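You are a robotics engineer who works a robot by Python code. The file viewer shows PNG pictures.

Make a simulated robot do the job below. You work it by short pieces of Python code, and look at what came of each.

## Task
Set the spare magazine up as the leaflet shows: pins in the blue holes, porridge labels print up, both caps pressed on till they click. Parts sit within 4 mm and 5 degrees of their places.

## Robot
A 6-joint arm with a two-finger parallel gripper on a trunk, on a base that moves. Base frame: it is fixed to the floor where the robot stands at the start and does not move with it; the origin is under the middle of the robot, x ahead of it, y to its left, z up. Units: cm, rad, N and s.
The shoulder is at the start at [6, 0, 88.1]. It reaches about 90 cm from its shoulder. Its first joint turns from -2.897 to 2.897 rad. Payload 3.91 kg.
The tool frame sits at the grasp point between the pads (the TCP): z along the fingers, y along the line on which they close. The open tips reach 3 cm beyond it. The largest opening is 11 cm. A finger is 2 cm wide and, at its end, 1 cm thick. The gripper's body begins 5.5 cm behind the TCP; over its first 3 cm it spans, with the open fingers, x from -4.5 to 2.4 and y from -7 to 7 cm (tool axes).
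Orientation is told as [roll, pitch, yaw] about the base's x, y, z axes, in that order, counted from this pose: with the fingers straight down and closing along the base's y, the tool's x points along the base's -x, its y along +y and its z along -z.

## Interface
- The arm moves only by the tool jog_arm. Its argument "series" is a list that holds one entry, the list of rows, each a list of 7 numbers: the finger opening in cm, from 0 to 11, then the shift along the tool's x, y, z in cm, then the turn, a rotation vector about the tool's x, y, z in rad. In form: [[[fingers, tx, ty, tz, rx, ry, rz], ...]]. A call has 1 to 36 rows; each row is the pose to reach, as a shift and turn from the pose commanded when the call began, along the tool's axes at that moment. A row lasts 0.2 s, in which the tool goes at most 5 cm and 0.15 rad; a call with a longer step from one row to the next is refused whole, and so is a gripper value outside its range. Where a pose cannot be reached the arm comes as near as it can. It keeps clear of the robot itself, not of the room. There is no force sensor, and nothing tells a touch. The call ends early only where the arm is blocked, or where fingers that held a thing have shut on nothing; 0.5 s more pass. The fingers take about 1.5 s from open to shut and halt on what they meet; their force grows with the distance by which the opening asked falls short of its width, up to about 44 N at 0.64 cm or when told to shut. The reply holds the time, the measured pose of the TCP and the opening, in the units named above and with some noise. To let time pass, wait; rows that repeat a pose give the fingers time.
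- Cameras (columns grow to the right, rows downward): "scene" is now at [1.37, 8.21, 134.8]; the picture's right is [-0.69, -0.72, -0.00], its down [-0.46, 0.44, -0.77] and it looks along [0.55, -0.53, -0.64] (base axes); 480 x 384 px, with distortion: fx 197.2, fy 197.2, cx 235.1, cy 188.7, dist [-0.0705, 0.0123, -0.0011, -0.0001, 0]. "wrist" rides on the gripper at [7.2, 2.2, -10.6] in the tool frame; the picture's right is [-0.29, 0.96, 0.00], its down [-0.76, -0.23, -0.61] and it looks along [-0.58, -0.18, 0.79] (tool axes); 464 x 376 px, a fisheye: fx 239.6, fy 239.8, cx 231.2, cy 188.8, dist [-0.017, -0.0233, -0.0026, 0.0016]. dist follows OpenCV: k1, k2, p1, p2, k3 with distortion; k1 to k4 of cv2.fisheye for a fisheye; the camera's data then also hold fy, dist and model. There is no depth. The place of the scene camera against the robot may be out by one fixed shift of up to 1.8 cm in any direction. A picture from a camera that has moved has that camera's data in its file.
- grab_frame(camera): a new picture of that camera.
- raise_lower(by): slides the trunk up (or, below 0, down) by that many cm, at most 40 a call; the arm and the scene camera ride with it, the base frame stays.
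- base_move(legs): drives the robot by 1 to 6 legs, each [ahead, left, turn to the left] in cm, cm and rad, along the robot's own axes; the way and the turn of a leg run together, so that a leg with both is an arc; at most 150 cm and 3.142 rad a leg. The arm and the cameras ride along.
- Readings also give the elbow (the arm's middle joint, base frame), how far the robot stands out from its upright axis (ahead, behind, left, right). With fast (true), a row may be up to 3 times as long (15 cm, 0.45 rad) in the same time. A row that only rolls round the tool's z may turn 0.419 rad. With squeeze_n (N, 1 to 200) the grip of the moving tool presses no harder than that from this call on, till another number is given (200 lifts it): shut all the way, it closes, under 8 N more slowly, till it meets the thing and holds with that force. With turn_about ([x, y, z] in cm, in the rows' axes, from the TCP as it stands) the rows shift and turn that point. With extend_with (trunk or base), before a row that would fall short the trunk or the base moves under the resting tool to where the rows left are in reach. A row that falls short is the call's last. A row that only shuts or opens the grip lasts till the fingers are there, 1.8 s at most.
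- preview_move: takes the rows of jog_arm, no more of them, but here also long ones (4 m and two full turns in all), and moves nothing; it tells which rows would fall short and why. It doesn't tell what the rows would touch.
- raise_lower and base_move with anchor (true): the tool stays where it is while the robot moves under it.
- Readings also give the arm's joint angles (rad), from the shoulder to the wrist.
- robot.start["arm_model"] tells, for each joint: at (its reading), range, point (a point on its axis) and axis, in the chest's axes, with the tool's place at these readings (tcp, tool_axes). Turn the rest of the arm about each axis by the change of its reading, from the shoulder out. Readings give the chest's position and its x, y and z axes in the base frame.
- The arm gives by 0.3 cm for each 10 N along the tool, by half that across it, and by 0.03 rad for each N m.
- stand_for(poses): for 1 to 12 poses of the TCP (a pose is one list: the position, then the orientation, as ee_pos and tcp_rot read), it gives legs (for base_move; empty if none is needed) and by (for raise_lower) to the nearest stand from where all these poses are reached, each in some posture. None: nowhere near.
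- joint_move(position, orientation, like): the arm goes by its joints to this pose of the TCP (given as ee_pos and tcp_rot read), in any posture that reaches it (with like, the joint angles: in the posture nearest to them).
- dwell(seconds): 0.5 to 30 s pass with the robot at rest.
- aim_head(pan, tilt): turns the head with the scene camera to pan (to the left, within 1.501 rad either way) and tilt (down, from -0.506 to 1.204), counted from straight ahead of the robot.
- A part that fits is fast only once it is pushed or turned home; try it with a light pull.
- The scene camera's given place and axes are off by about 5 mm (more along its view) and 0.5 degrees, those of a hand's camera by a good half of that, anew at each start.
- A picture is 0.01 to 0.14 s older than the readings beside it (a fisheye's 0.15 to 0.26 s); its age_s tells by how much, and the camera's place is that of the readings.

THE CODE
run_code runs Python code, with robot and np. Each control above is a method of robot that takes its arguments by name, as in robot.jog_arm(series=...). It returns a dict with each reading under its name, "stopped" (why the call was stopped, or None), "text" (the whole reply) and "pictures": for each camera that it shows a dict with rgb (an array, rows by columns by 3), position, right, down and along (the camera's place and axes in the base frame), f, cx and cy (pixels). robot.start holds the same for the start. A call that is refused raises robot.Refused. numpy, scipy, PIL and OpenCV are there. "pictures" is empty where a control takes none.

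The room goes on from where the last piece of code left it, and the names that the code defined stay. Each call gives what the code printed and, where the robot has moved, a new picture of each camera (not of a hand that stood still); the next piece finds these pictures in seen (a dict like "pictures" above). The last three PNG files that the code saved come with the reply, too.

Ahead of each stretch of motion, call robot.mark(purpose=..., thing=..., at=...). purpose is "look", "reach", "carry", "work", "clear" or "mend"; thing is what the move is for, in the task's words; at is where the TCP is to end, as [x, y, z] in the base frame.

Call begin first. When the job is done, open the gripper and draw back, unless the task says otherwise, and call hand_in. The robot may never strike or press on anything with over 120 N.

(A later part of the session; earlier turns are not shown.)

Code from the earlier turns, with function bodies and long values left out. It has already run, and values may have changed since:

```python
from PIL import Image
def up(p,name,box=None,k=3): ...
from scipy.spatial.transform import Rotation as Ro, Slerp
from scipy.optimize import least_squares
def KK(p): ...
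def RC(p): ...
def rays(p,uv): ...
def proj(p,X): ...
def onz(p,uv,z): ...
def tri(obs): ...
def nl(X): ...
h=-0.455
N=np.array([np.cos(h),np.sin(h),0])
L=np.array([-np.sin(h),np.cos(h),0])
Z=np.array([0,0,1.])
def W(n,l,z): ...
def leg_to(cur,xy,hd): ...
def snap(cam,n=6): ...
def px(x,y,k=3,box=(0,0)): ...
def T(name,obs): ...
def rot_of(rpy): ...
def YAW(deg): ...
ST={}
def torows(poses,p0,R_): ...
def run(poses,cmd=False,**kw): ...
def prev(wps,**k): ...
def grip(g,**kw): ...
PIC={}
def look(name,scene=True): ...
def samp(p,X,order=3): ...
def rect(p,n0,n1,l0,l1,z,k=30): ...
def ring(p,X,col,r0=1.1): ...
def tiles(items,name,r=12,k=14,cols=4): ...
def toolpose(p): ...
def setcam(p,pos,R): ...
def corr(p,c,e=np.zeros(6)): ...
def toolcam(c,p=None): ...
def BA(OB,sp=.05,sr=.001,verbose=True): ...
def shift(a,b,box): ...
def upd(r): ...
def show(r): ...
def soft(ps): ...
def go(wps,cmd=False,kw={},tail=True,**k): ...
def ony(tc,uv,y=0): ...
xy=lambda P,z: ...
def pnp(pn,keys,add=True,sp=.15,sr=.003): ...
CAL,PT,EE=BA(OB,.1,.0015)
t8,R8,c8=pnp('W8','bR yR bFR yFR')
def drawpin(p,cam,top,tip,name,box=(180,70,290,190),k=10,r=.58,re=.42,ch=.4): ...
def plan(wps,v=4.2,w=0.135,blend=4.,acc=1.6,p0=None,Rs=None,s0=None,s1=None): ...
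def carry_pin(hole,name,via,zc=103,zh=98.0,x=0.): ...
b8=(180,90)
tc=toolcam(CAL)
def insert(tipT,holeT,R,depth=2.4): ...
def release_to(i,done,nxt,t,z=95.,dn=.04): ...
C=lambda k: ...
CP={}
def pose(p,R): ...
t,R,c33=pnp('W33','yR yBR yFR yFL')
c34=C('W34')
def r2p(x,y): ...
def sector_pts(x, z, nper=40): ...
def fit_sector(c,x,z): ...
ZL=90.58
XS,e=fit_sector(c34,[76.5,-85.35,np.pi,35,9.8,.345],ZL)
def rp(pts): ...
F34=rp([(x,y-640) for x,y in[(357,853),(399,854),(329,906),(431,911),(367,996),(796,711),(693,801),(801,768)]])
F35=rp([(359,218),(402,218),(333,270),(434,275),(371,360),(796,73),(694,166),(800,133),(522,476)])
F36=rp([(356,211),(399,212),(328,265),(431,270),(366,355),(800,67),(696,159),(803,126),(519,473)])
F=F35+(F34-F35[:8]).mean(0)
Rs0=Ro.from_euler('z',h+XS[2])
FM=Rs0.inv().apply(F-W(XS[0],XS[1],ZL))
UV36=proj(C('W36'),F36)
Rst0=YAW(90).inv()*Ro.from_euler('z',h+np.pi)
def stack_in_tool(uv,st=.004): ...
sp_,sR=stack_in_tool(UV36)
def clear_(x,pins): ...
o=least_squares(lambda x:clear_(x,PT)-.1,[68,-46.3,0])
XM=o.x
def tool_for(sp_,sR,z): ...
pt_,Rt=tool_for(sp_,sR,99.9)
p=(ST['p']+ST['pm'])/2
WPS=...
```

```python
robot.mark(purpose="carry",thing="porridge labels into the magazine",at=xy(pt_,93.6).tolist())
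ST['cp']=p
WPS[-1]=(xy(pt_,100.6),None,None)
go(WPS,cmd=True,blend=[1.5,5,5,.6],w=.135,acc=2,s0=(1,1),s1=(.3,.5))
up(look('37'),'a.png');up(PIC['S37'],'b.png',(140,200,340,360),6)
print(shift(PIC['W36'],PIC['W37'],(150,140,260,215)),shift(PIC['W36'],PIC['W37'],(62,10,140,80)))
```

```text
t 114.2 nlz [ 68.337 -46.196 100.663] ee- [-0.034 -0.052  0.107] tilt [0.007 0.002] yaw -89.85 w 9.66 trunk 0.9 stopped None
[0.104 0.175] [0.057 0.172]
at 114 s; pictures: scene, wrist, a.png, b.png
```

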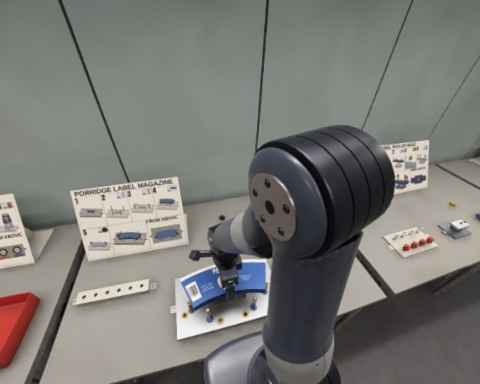

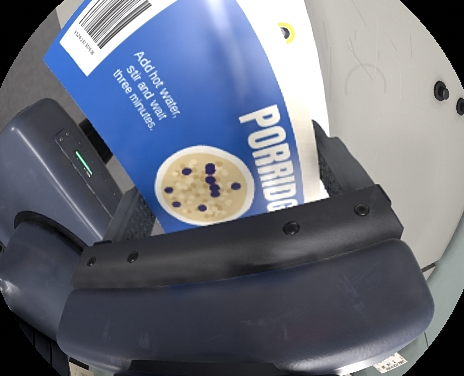

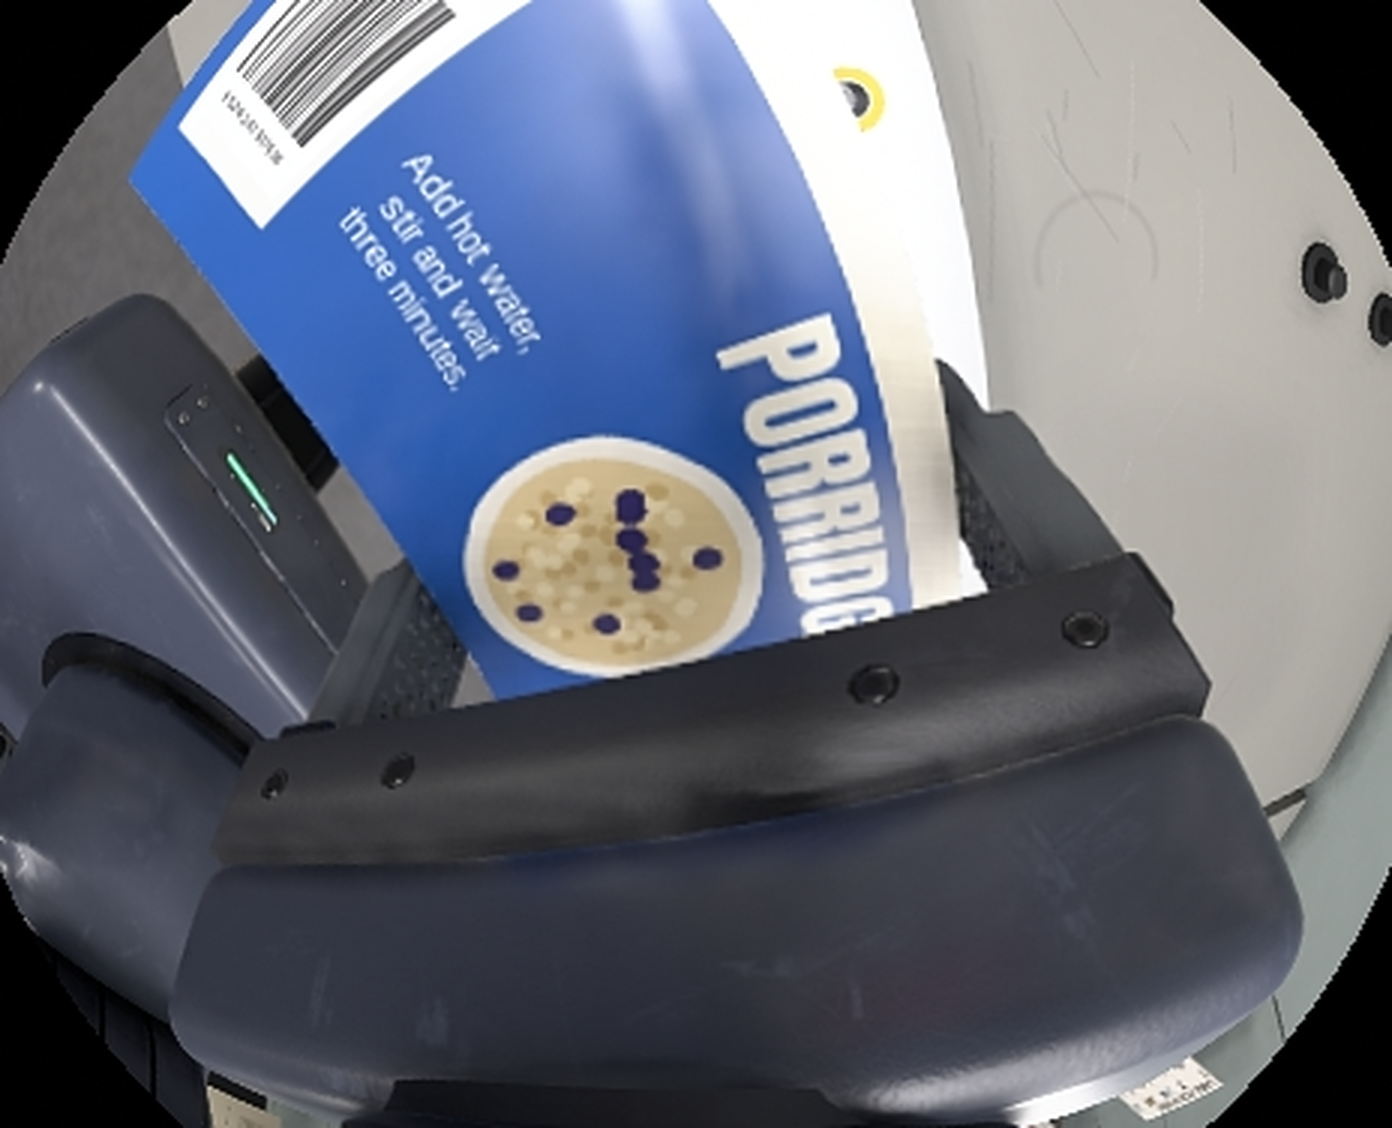

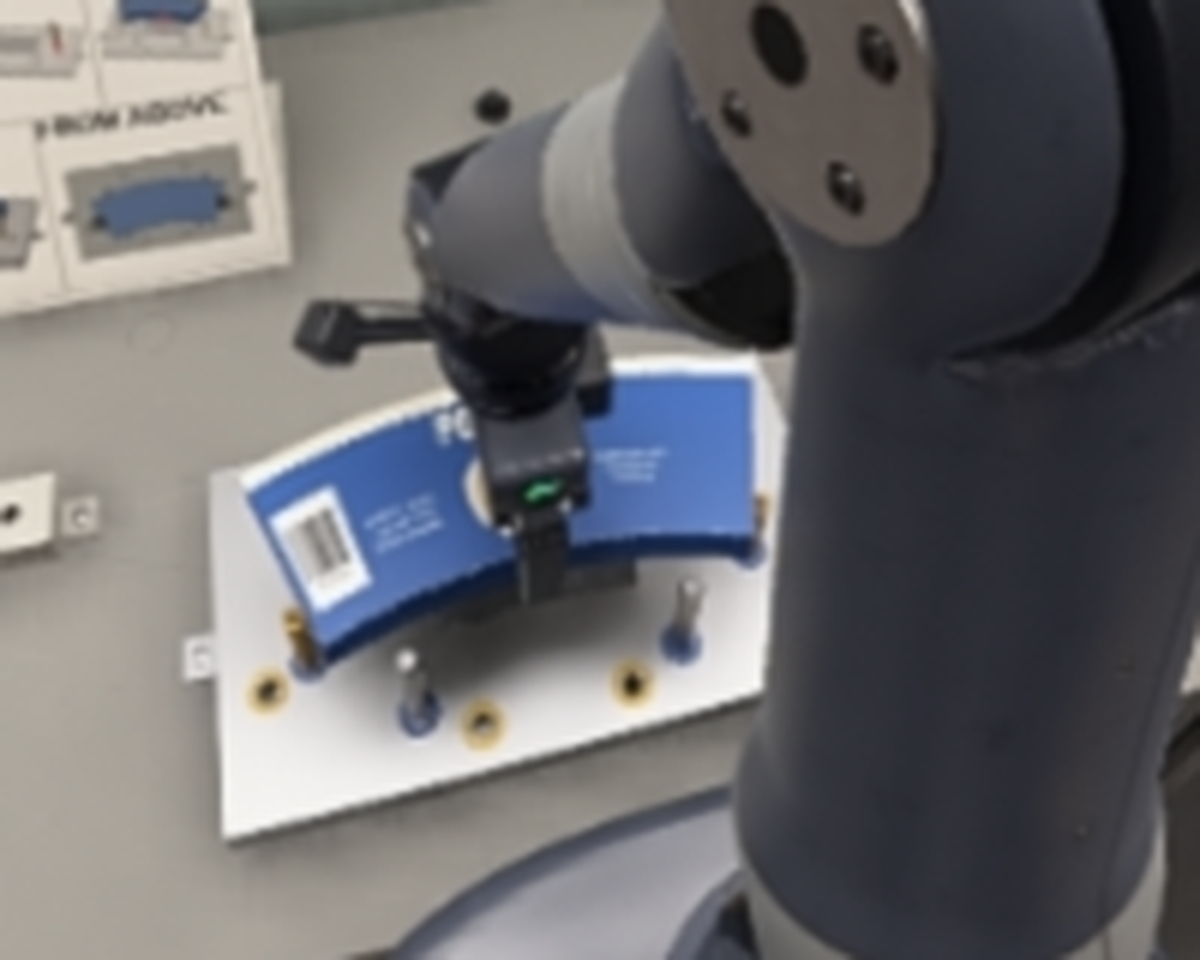

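```python
def arc_fit(c,X,col,a0,a1,r0=1.13):
    X=np.array(X,float);an=np.radians(np.linspace(a0,a1,30));rr=np.arange(r0-.3,r0+.35,.01)
    D=np.cos(an)[:,None]*N+np.sin(an)[:,None]*L
    for it in range(4):
        cc=samp(c,(X+D[:,None]*rr[None,:,None]).reshape(-1,3)).reshape(len(an),-1,3)
        f=cc[...,0] if col=='b' else cc[...,2]
        d=np.clip(np.gradient(f,axis=1),0,None)**3;re=(d*rr).sum(1)/(d.sum(1)+1e-9)
        o=least_squares(lambda x:x[0]*np.cos(an)+x[1]*np.sin(an)+r0-re,[0,0],loss='soft_l1',f_scale=.02);X=X+o.x[0]*N+o.x[1]*L
    return X,o.fun.std()
def backedge(c,l0,l1):
    ls=np.linspace(l0,l1,25);s_=np.arange(-.7,.7,.01)
    cc=samp(c,np.array([[W(78.33+a,l,88.165) for a in s_] for l in ls]).reshape(-1,3)).reshape(25,-1,3).mean(-1)
    d=np.clip(-np.gradient(cc,axis=1),0,None)**3;e=78.33+(d*s_).sum(1)/d.sum(1);q=np.polyfit(ls+46.35,e,1);return q,np.std(e-np.polyval(q,ls+46.35))
c37=C('W37');X,e=arc_fit(c37,PT['yBL'],'y',-70,70);print('ring err',nl(X-PT['yBL']),e)
print('edge',backedge(c37,-37.5,-50),'ref',backedge(C('W4'),-31,-47),backedge(C('W3'),-35,-60),backedge(c33,-52,-63))
Image.fromarray(rect(c37,70,82,-54,-35,88.165,50)).save('a.png')
# pin tops
bS=(160,200);cS=C('S34');off=[]
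for k in('yL','yR','yFL','yFR','yBL','yBR'): off.append(ring(cS,PT[k],'y')[0]-PT[k])
off=np.mean(off,0);print('scene off',nl(off))
for k,q,z in(('bBL',(238,549),96.2),('bBR',(650,452),96.2),('bFL',(333,768),96.2),('bFR',(665,681),96.2),('bL',(201,712),95.3),('bR',(745,576),95.3)):
    print(k,nl(onz(cS,px(*q,7,bS),z)[0]-off-PT[k])[0,:2])
for k,q,z in(('bBR',(974,307),96.2),('bFR',(1209,337),96.2),('bR',(1112,210),95.3)): print(k,nl(onz(c33,px(*q),z)[0]-PT[k])[0,:2])
print(ST['r']['joint angles'],ST['r']['tcp_rot'],nl(ST['cp']),nl(Rt.apply([0,0,1])))
```

```text
ring err [[-0.097 -0.225  0.   ]] 0.008936090605279287
edge (array([-0.001, 78.321]), np.float64(0.020613588371201853)) ref (array([-0.002, 78.415]), np.float64(0.017805995163065372)) (array([-0.002, 78.405]), np.float64(0.028707751276179555)) (array([-0.002, 78.444]), np.float64(0.02408569924331168))
scene off [[-0.126  0.08   0.   ]]
bBL [0.094 0.054]
bBR [ 0.184 -0.031]
bFL [ 0.194 -0.021]
bFR [ 0.188 -0.002]
bL [ 0.108 -0.152]
bR [0.091 0.07 ]
bBR [-0.055 -0.013]
bFR [-0.016  0.026]
bR [0.039 0.03 ]
[-0.265, 0.337, 0.0, 2.133, 0.0, 0.667, 1.838] [0.005, 0.0, -2.024] [[ 68.391 -46.281 100.6  ]] [[-0.    -0.002 -1.   ]]
at 114 s; pictures: a.png
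```

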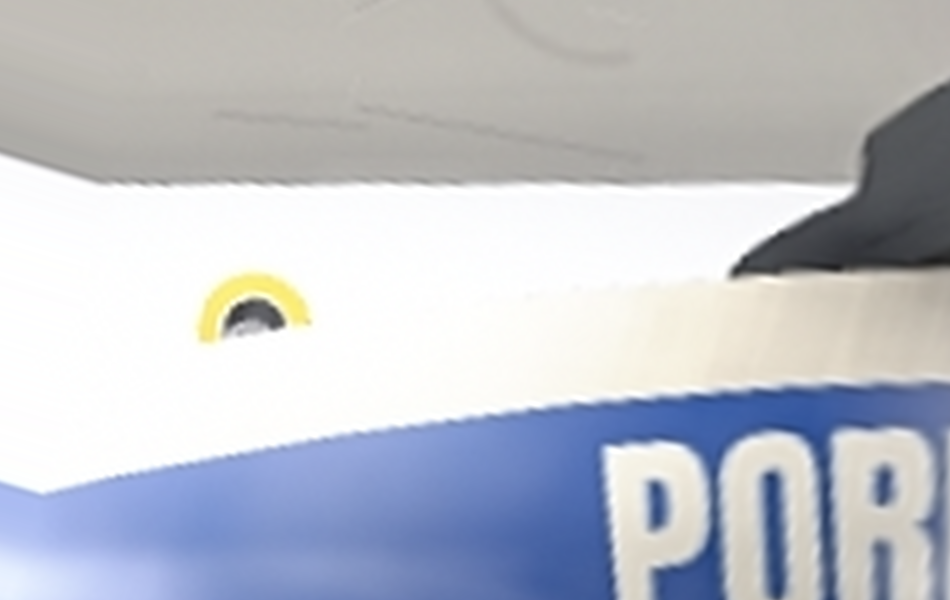

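```python
def scene_stack(pn,z,keys=('yL','yFL','yFR')):
    c=C(pn);off=np.mean([ring(c,PT[k],'y',.95)[0]-PT[k] for k in keys],0)
    x=np.r_[XM,XS[3:]]
    for it in range(4):
        P,Nn,kind=sector_pts(x,z);s_=np.arange(-.7,.7,.02)
        col=samp(c,(P[:,None]+Nn[:,None]*s_[None,:,None]).reshape(-1,3)).reshape(len(P),-1,3)
        d=np.clip(np.gradient(col[...,0],axis=1),0,None)**3
        E_=P+Nn*((d*s_).sum(1)/(d.sum(1)+1e-9))[:,None];ok=(kind>=2)&(nl(P)[:,0]>64.5)
        def res(y):
            P,Nn,_=sector_pts(np.r_[x[0],y[0],x[2:5],y[1]],z);return ((E_-P)*Nn).sum(1)[ok]
        o=least_squares(res,x[[1,5]]);x[[1,5]]=o.x
    print('off',nl(off),'stack l',x[1]-nl(off)[0,1],'target',XM[1],'half',x[5],o.fun.std())
scene_stack('S37',101.08)
Image.fromarray(rect(C('S37'),55,78,-64,-28,101.08,30)).save('a.png')
```

```text
off [[-0.298  0.132  0.   ]] stack l -45.939830845977866 target -46.34833669170755 half 0.36098833963214844 0.02976195200282742
at 114 s; pictures: a.png
```

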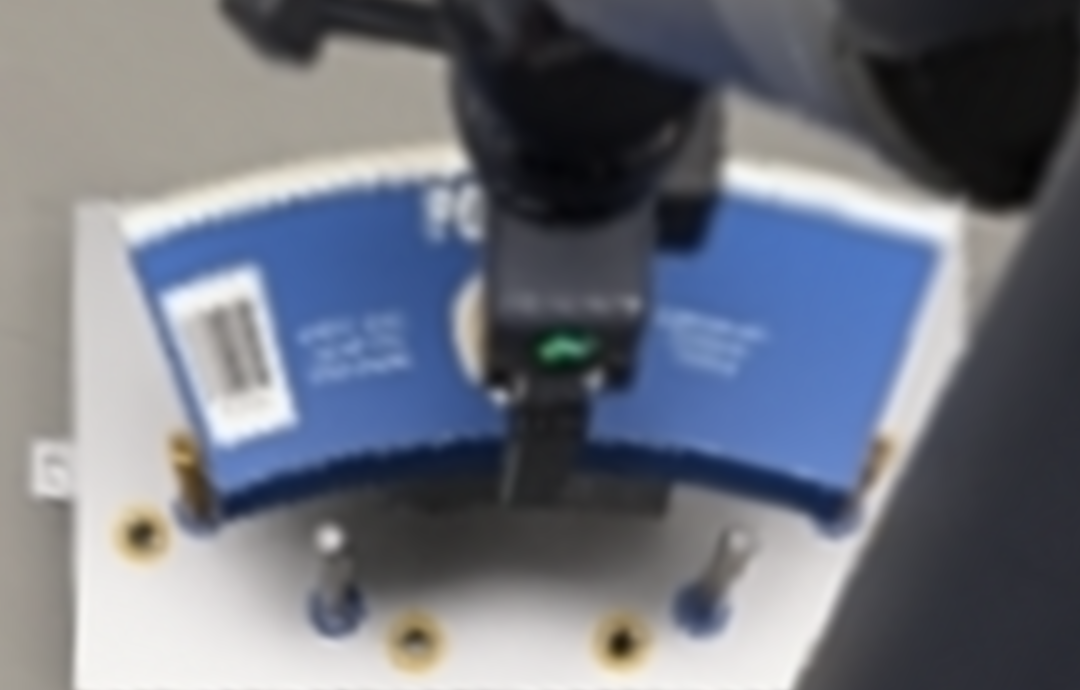

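```python
Rc=Ro.from_rotvec(L*0.005)*ST['cR'];print(nl(Rc.apply([0,0,1])))
go([(ST['cp']+W(-.05,-.34,-1.6),Rc,None)],cmd=True,v=.6)
def chk(n):
    look(n);c=C('W'+n);print('shift',shift(PIC['W36'],PIC['W'+n],(150,140,260,215)),shift(PIC['W36'],PIC['W'+n],(62,10,140,80)))
    X,e=arc_fit(c,PT['yBL'],'y',-70,70);q,e2=backedge(c,-37.5,-48);tt,RR=toolpose(PIC['W'+n])
    m=nl(tt+RR.apply(sp_+[0,0,3]))[0];er=nl(X-PT['yBL'])[0]
    print('ring err',er[:2],round(e,3),'edge',q,'stack bottom - target',m[:2]-er[:2]-XM[:2],'z',m[2])
    try: scene_stack('S'+n,m[2]+3)
    except Exception as ex: print(ex)
    up(PIC['W'+n],'a.png',None,2);up(PIC['S'+n],'b.png',(160,240,290,350),8)
chk('38')
```

```text
[[-0.005 -0.002 -1.   ]]
t 115.5 nlz [ 68.291 -46.384  99.182] ee- [-0.026 -0.173  0.008] tilt [-0.005 -0.006] yaw -89.86 w 9.66 trunk 0.9 stopped None
shift [0.086 0.154] [0.053 0.17 ]
ring err [-0.185 -0.059] 0.008 edge [-0.003 78.244] stack bottom - target [ 0.071 -0.059] z 96.61372597329985
off [[-0.297  0.124  0.   ]] stack l -46.314665850468096 target -46.34833669170755 half 0.36350760657039344 0.030631463565927435
at 116 s; pictures: scene, wrist, a.png, b.png
```

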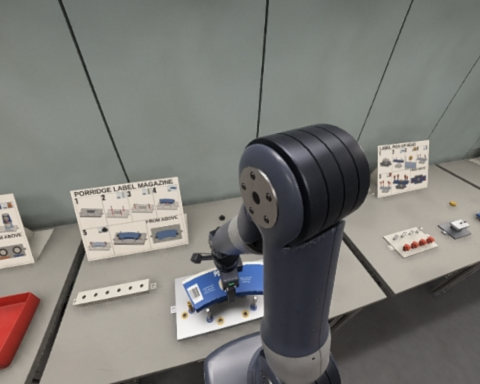

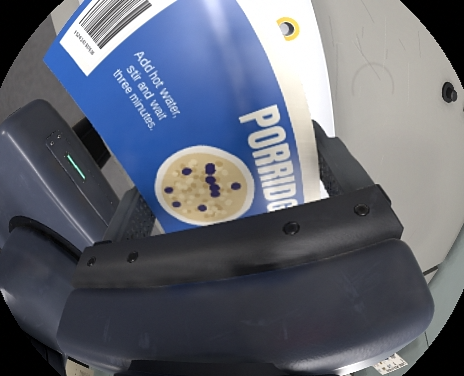

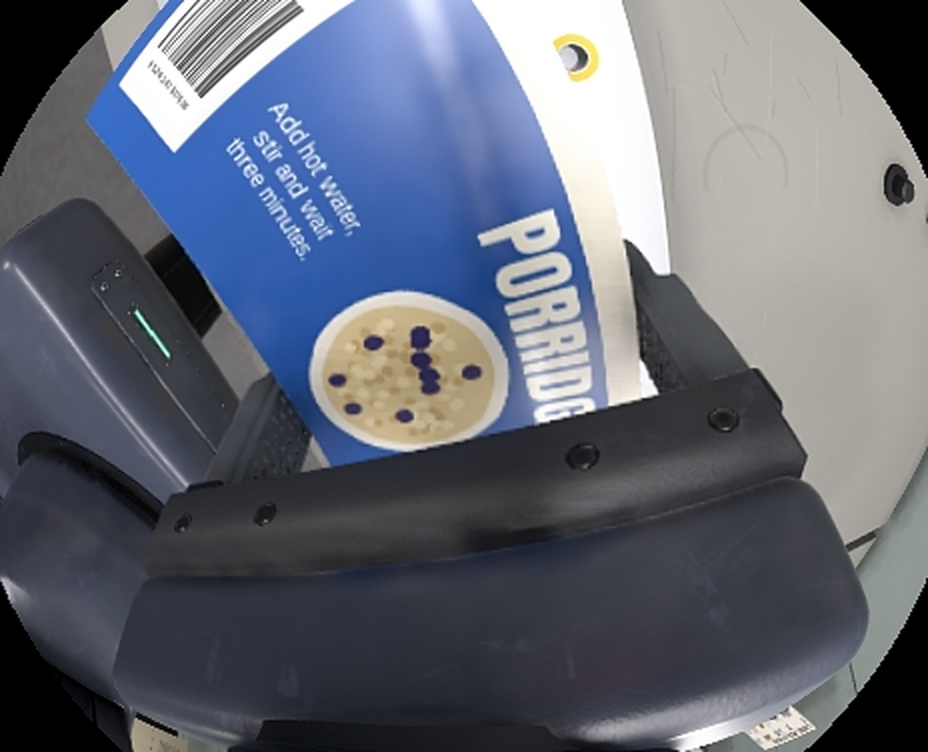

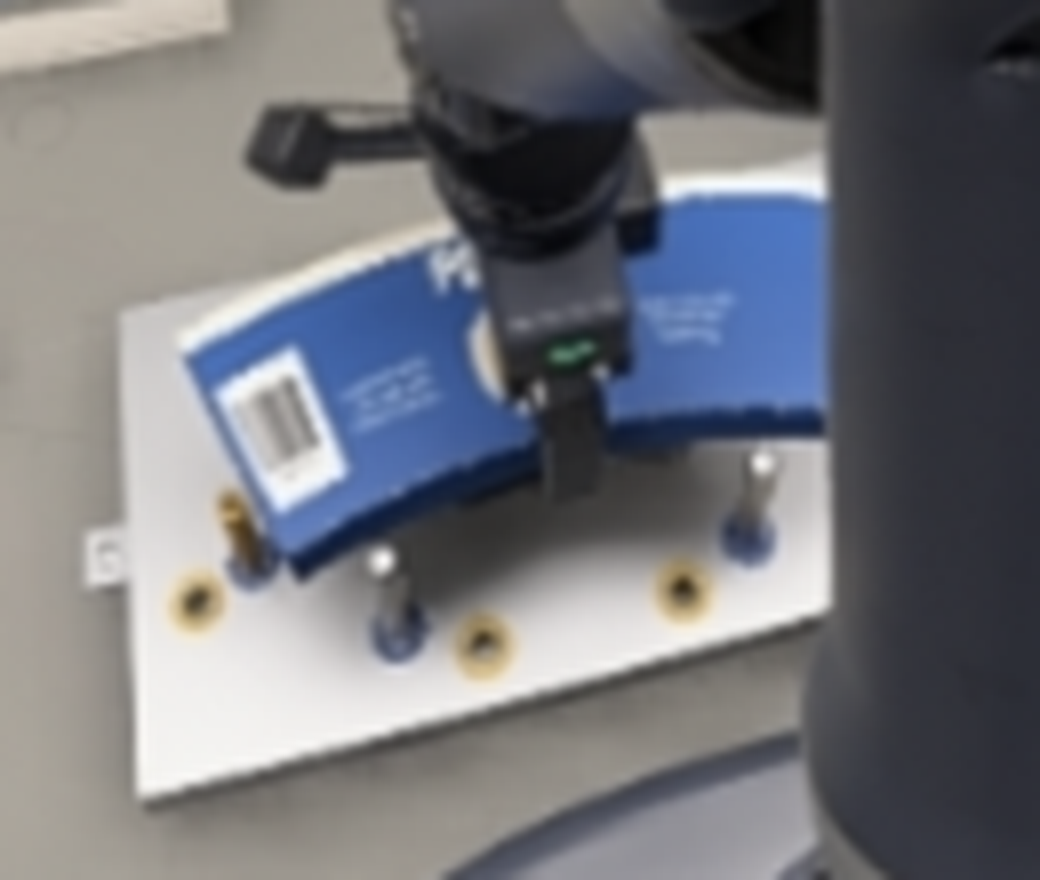

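```python
go([(ST['cp']+W(-.05,.02,-1.8),None,None)],cmd=True,v=.6)
chk('39')
```

```text
t 116.8 nlz [ 68.415 -46.519  97.389] ee- [-0.289 -0.05  -0.019] tilt [-0.006 -0.005] yaw -89.85 w 9.66 trunk 0.9 stopped None
shift [0.116 0.15 ] [0.045 0.157]
ring err [ 0.067 -0.231] 0.007 edge [ 0.001 78.453] stack bottom - target [-0.058 -0.021] z 94.82037039819399
off [[-0.289  0.134  0.   ]] stack l -46.73100662074208 target -46.34833669170755 half 0.3726900280565466 0.172417513060968
at 117 s; pictures: scene, wrist, a.png, b.png
```

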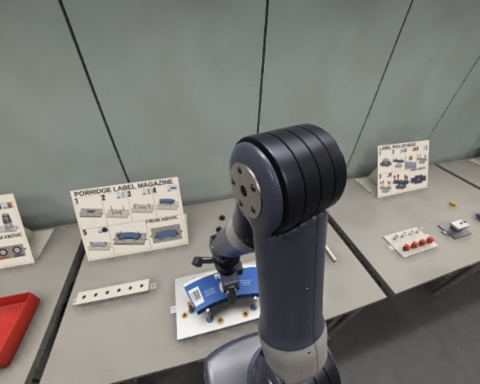

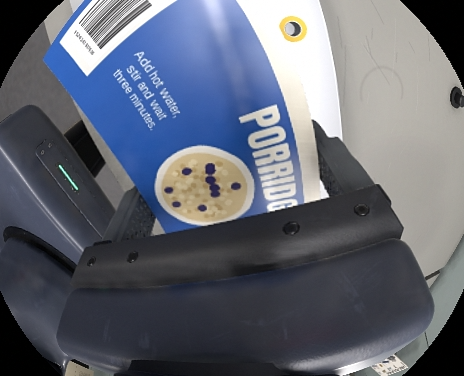

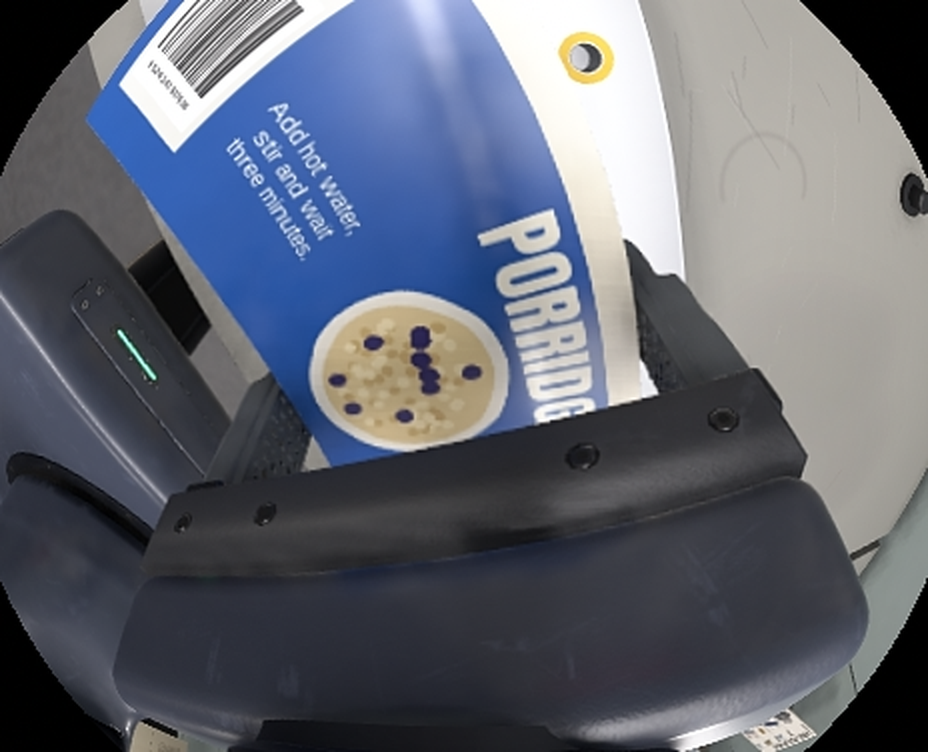

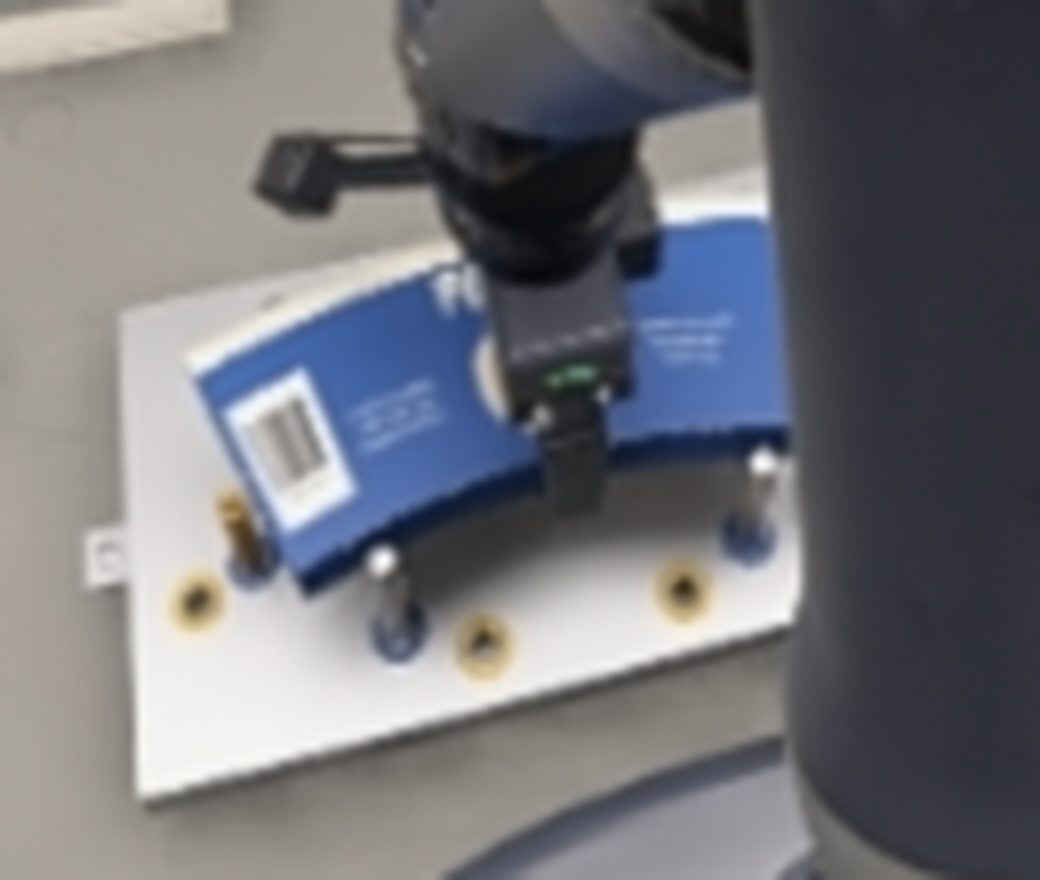

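```python
c20=pnp('W20','bFL yFL yBL bL yL')[2];c24=pnp('W24','yFL yBL')[2];c12=pnp('W12','bR yR bFR yFR')[2]
T('ped BL',[(C('W3'),px(646,606)),(C('W4'),px(652,244)),(c33,px(1005,572))])
T('ped BR',[(C('W3'),px(547,385)),(c33,px(987,339)),(c8,px(792,462))])
T('ped FR',[(C('W3'),px(678,369)),(c33,px(1100,340)),(c8,px(978,451))])
go([(ST['cp']+W(.02,0,-1.5),None,None)],cmd=True,v=.6)
scene_stack=lambda *a:None
chk('40')
```

```text
W20 pnp E [ 0.018 -0.017 -0.052] [ 1.325 -0.744  0.116] rms px 0.06188286456792035
W24 pnp E [-0.169  0.056 -0.037] [ 0.435  0.578 -0.528] rms px 0.012516446498001349
W12 pnp E [-0.011  0.025 -0.074] [-0.202 -0.219  0.179] rms px 0.01911978439959408
ped BL [ 70.474 -39.66   91.069] [[-0.7, -0.2], [1.1, -0.1], [-0.1, 0.2]]
ped BR [ 70.558 -52.997  90.931] [[-0.2, 0.0], [-0.2, -0.0], [0.7, -0.0]]
ped FR [ 64.698 -51.919  90.994] [[-0.1, 0.1], [-0.0, 0.1], [0.1, -0.2]]
t 118.2 nlz [ 68.34  -46.449  95.914] ee- [ 0.001 -0.193 -0.074] tilt [-0.007 -0.007] yaw -89.89 w 9.66 trunk 0.9 stopped None
shift [0.1   0.141] [0.054 0.146]
ring err [ 0.031 -0.196] 0.01 edge [ 0.002 78.424] stack bottom - target [-0.101  0.011] z 93.34619528277702
at 118 s; pictures: scene, wrist, a.png, b.png
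```

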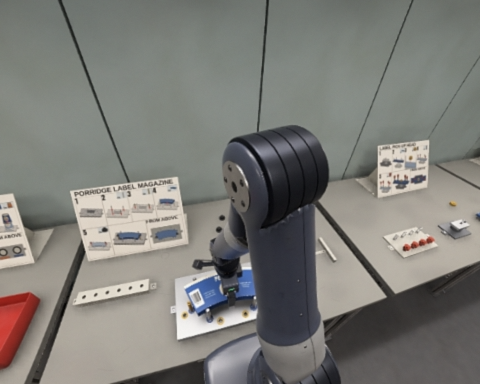

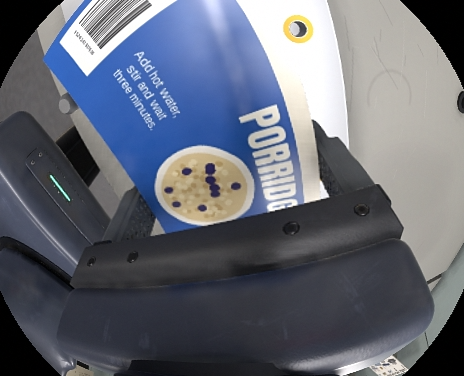

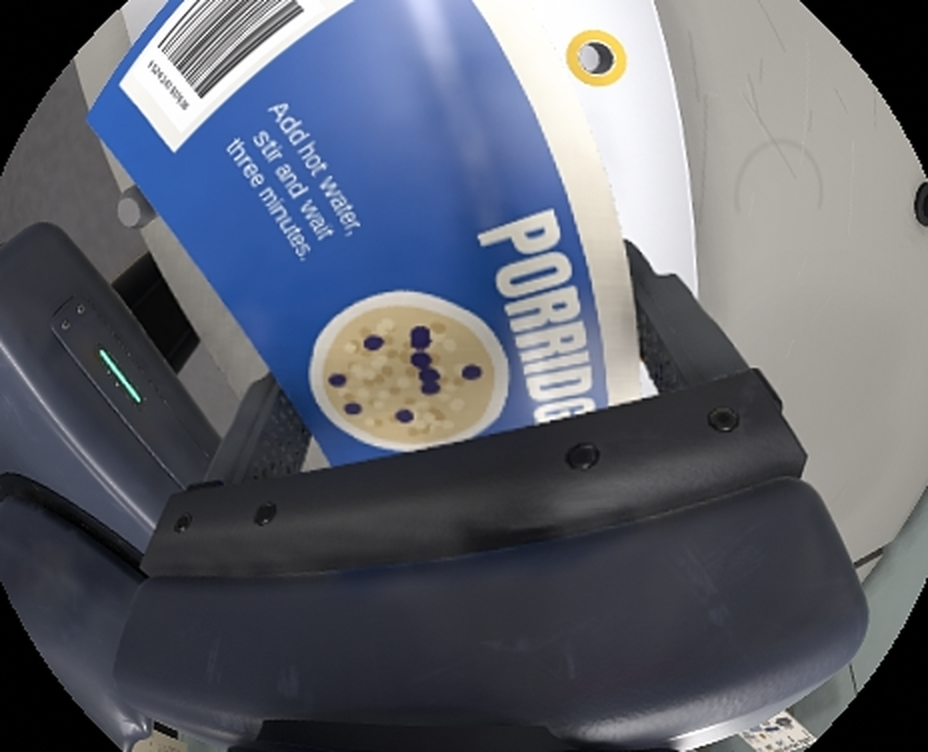

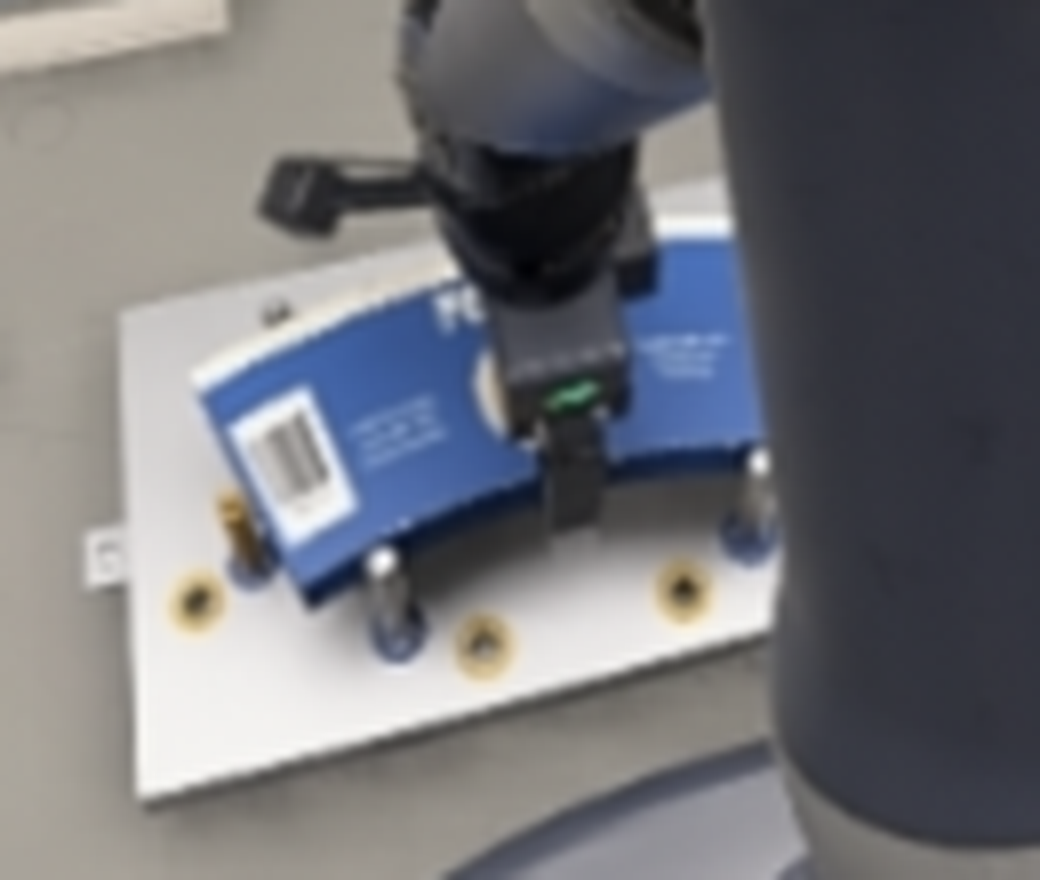

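```python
go([(ST['cp']+W(.08,0,-2.5),None,None)],cmd=True,v=.9,s1=(.4,.4))
chk('41');print(nl(ST['cp']))
def onx(uv,x):
    d=rays(tc,uv);return tc['position']+d*((x-tc['position'][0])/d[:,0])[:,None]
print('stud top, shoulder in tool',onx([px(368,838,8,b8),px(367,742,8,b8)],.15))
OBc=[(C('W4'),px(505,425,14,(0,70))),(c8,px(762,478,16,(35,185))),(c33,px(452,517)),(C('W3'),px(216,556))]
CP[0]=T('cap0',OBc)
CP[1]=T('cap1',[(C('W4'),px(177,497,14,(0,70))),(c8,px(238,383,16,(35,185))),(c33,px(332,509)),(C('W3'),px(143,548))])
im=PIC['W33']['rgb'].astype(float);up(((im/255)**.55*255).astype(np.uint8),'c.png',(98,152,166,184),18)
```

```text
t 119.7 nlz [ 68.286 -46.342  93.846] ee- [ 0.028 -0.18  -0.026] tilt [-0.003 -0.007] yaw -89.81 w 9.66 trunk 0.9 stopped None
shift [0.17  0.428] [-0.555  0.491]
ring err [-0.165 -0.029] 0.007 edge [ 0.001 78.234] stack bottom - target [ 0.053 -0.05 ] z 91.27778316440153
[[ 68.391 -46.601  93.2  ]]
stud top, shoulder in tool [[ 0.15  -0.056 -1.416]
 [ 0.15  -0.078 -0.41 ]]
cap0 [ 99.266 -49.103  87.21 ] [[0.3, -0.7], [0.6, 0.2], [-0.6, 0.8], [-0.2, -0.2]]
cap1 [106.361 -52.029  87.169] [[0.4, -0.7], [0.3, 0.3], [-0.5, 0.6], [-0.2, -0.1]]
at 120 s; pictures: scene, wrist, a.png, b.png, c.png
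```

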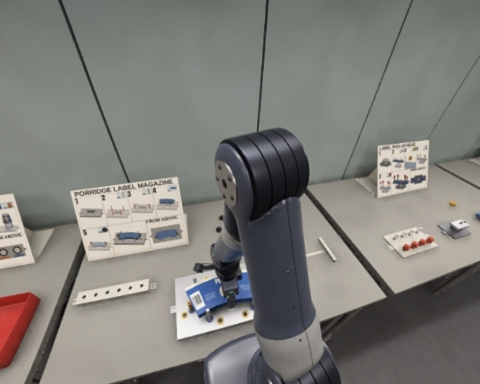

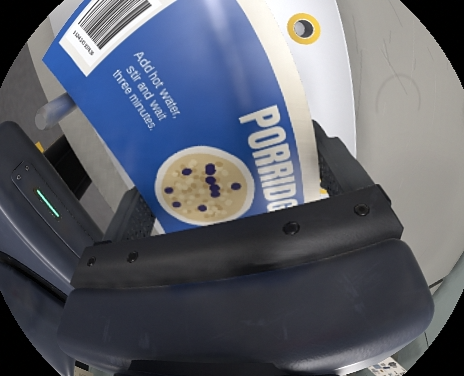

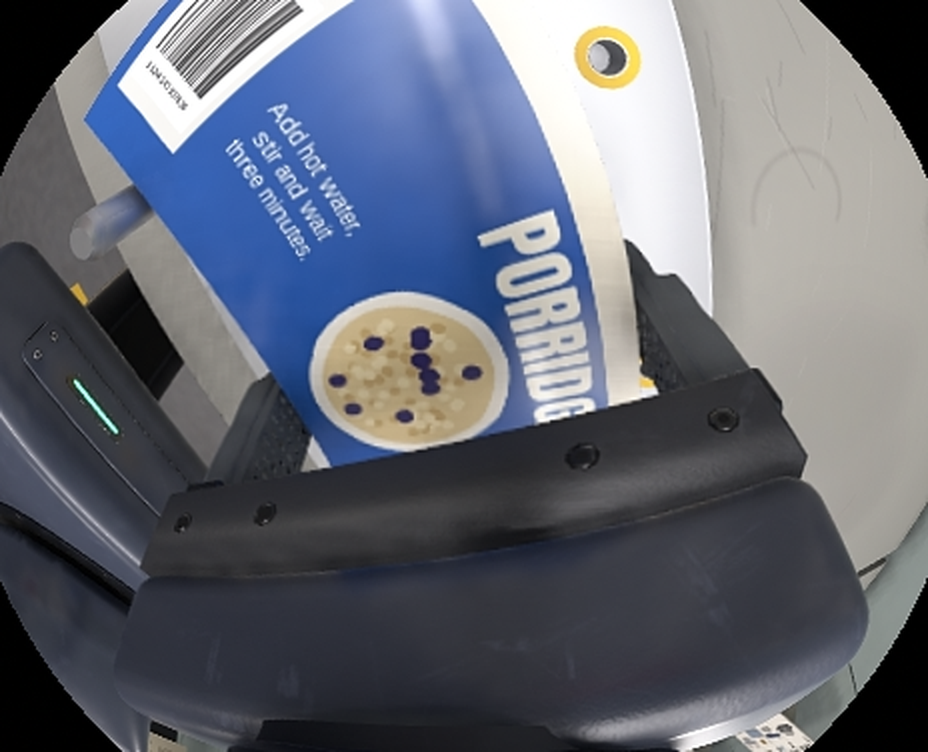

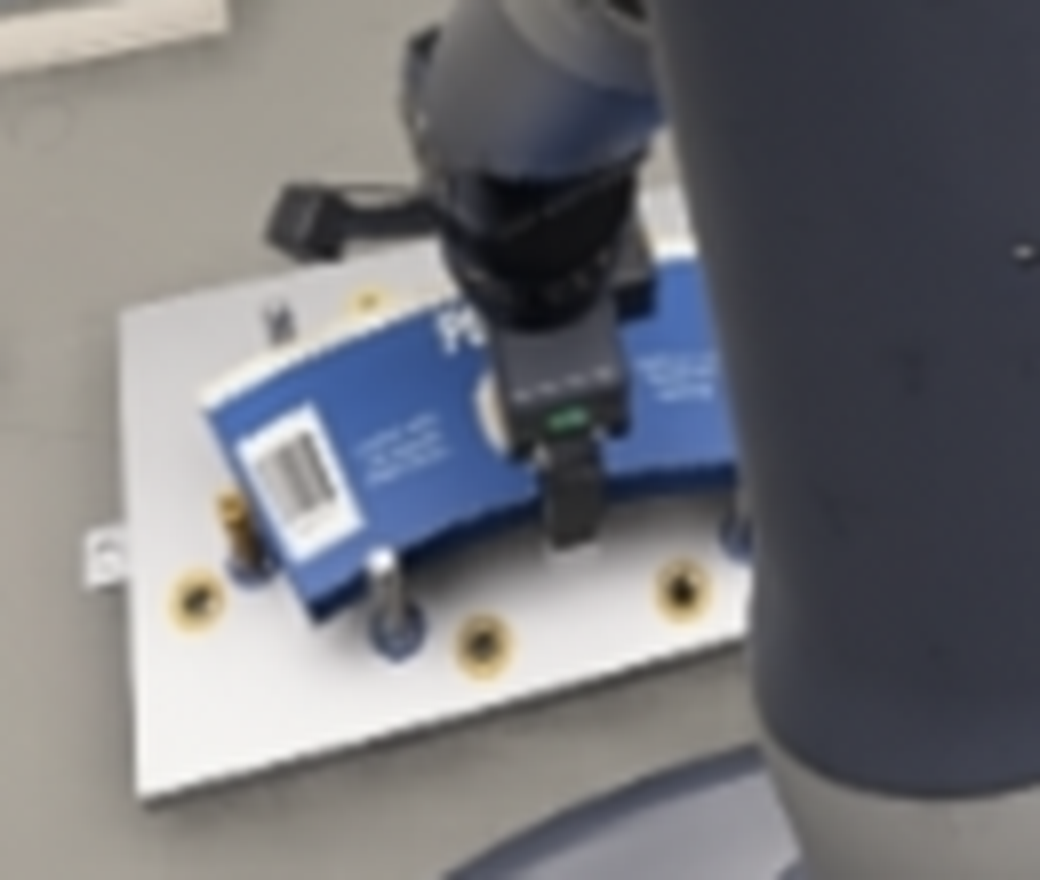

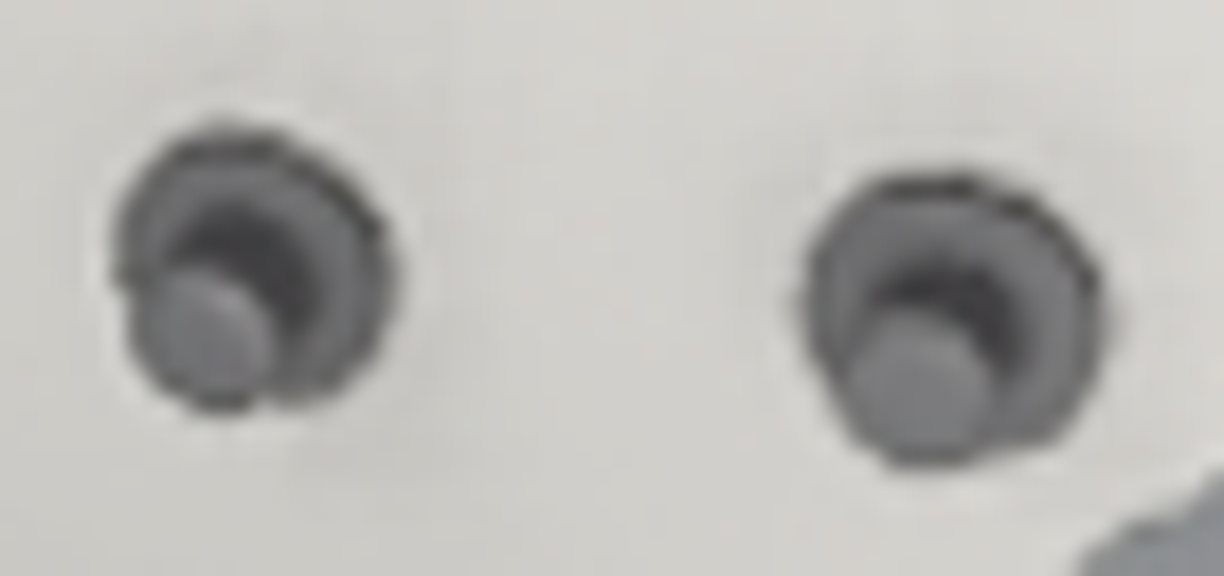

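```python
robot.mark(purpose="clear",thing="porridge labels",at=xy(ST['p'],101).tolist())
grip(11);ST['cp']=(ST['p']+ST['pm'])/2
bc=(98,152)
CP[0]=T('cap0',[(C('W4'),px(505,425,14,(0,70))),(c8,px(762,478,16,(35,185))),(c33,px(918,388,18,bc)),(C('W3'),px(216,556)),(c37,px(1338,280))])
CP[1]=T('cap1',[(C('W4'),px(177,497,14,(0,70))),(c8,px(238,383,16,(35,185))),(c33,px(203,340,18,bc)),(C('W3'),px(143,548))])
robot.mark(purpose="reach",thing="first cap",at=xy(CP[0],88.7).tolist())
go([(xy(ST['cp'],101.5),None,11.),(W(90,-48.3,99),YAW(-90),5.5),(xy(CP[0],93),YAW(-90),4.)],cmd=True,blend=[3,6],s0=(3.2,1.2),s1=(.3,.5))
up(look('42'),'a.png');up(PIC['S42'],'b.png',(160,240,290,350),8)
def gam(p,name,box,k,g=.55):
    up((((p['rgb']/255.)**g)*255).astype(np.uint8),name,box,k)
gam(PIC['W42'],'c.png',(190,95,270,175),12)
```

```text
t 120.3 nlz [ 68.433 -46.486  93.214] ee- [-0.008 -0.215  0.056] tilt [-0.002 -0.007] yaw -89.71 w 11.01 trunk 0.9 stopped None
cap0 [ 99.483 -49.075  87.153] [[-0.1, -0.1], [-0.0, 0.3], [0.3, 0.0], [-0.6, -0.0], [-0.6, -0.6]]
cap1 [106.694 -51.974  87.006] [[0.3, 0.1], [-0.0, 0.2], [0.2, -0.3], [-0.4, 0.0]]
t 124.0 nlz [ 99.474 -49.071  93.096] ee- [-0.024 -0.108 -0.016] tilt [ 0.003 -0.   ] yaw -90.1 w 4.07 trunk 0.9 stopped None
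at 124 s; pictures: scene, wrist, a.png, b.png, c.png
```

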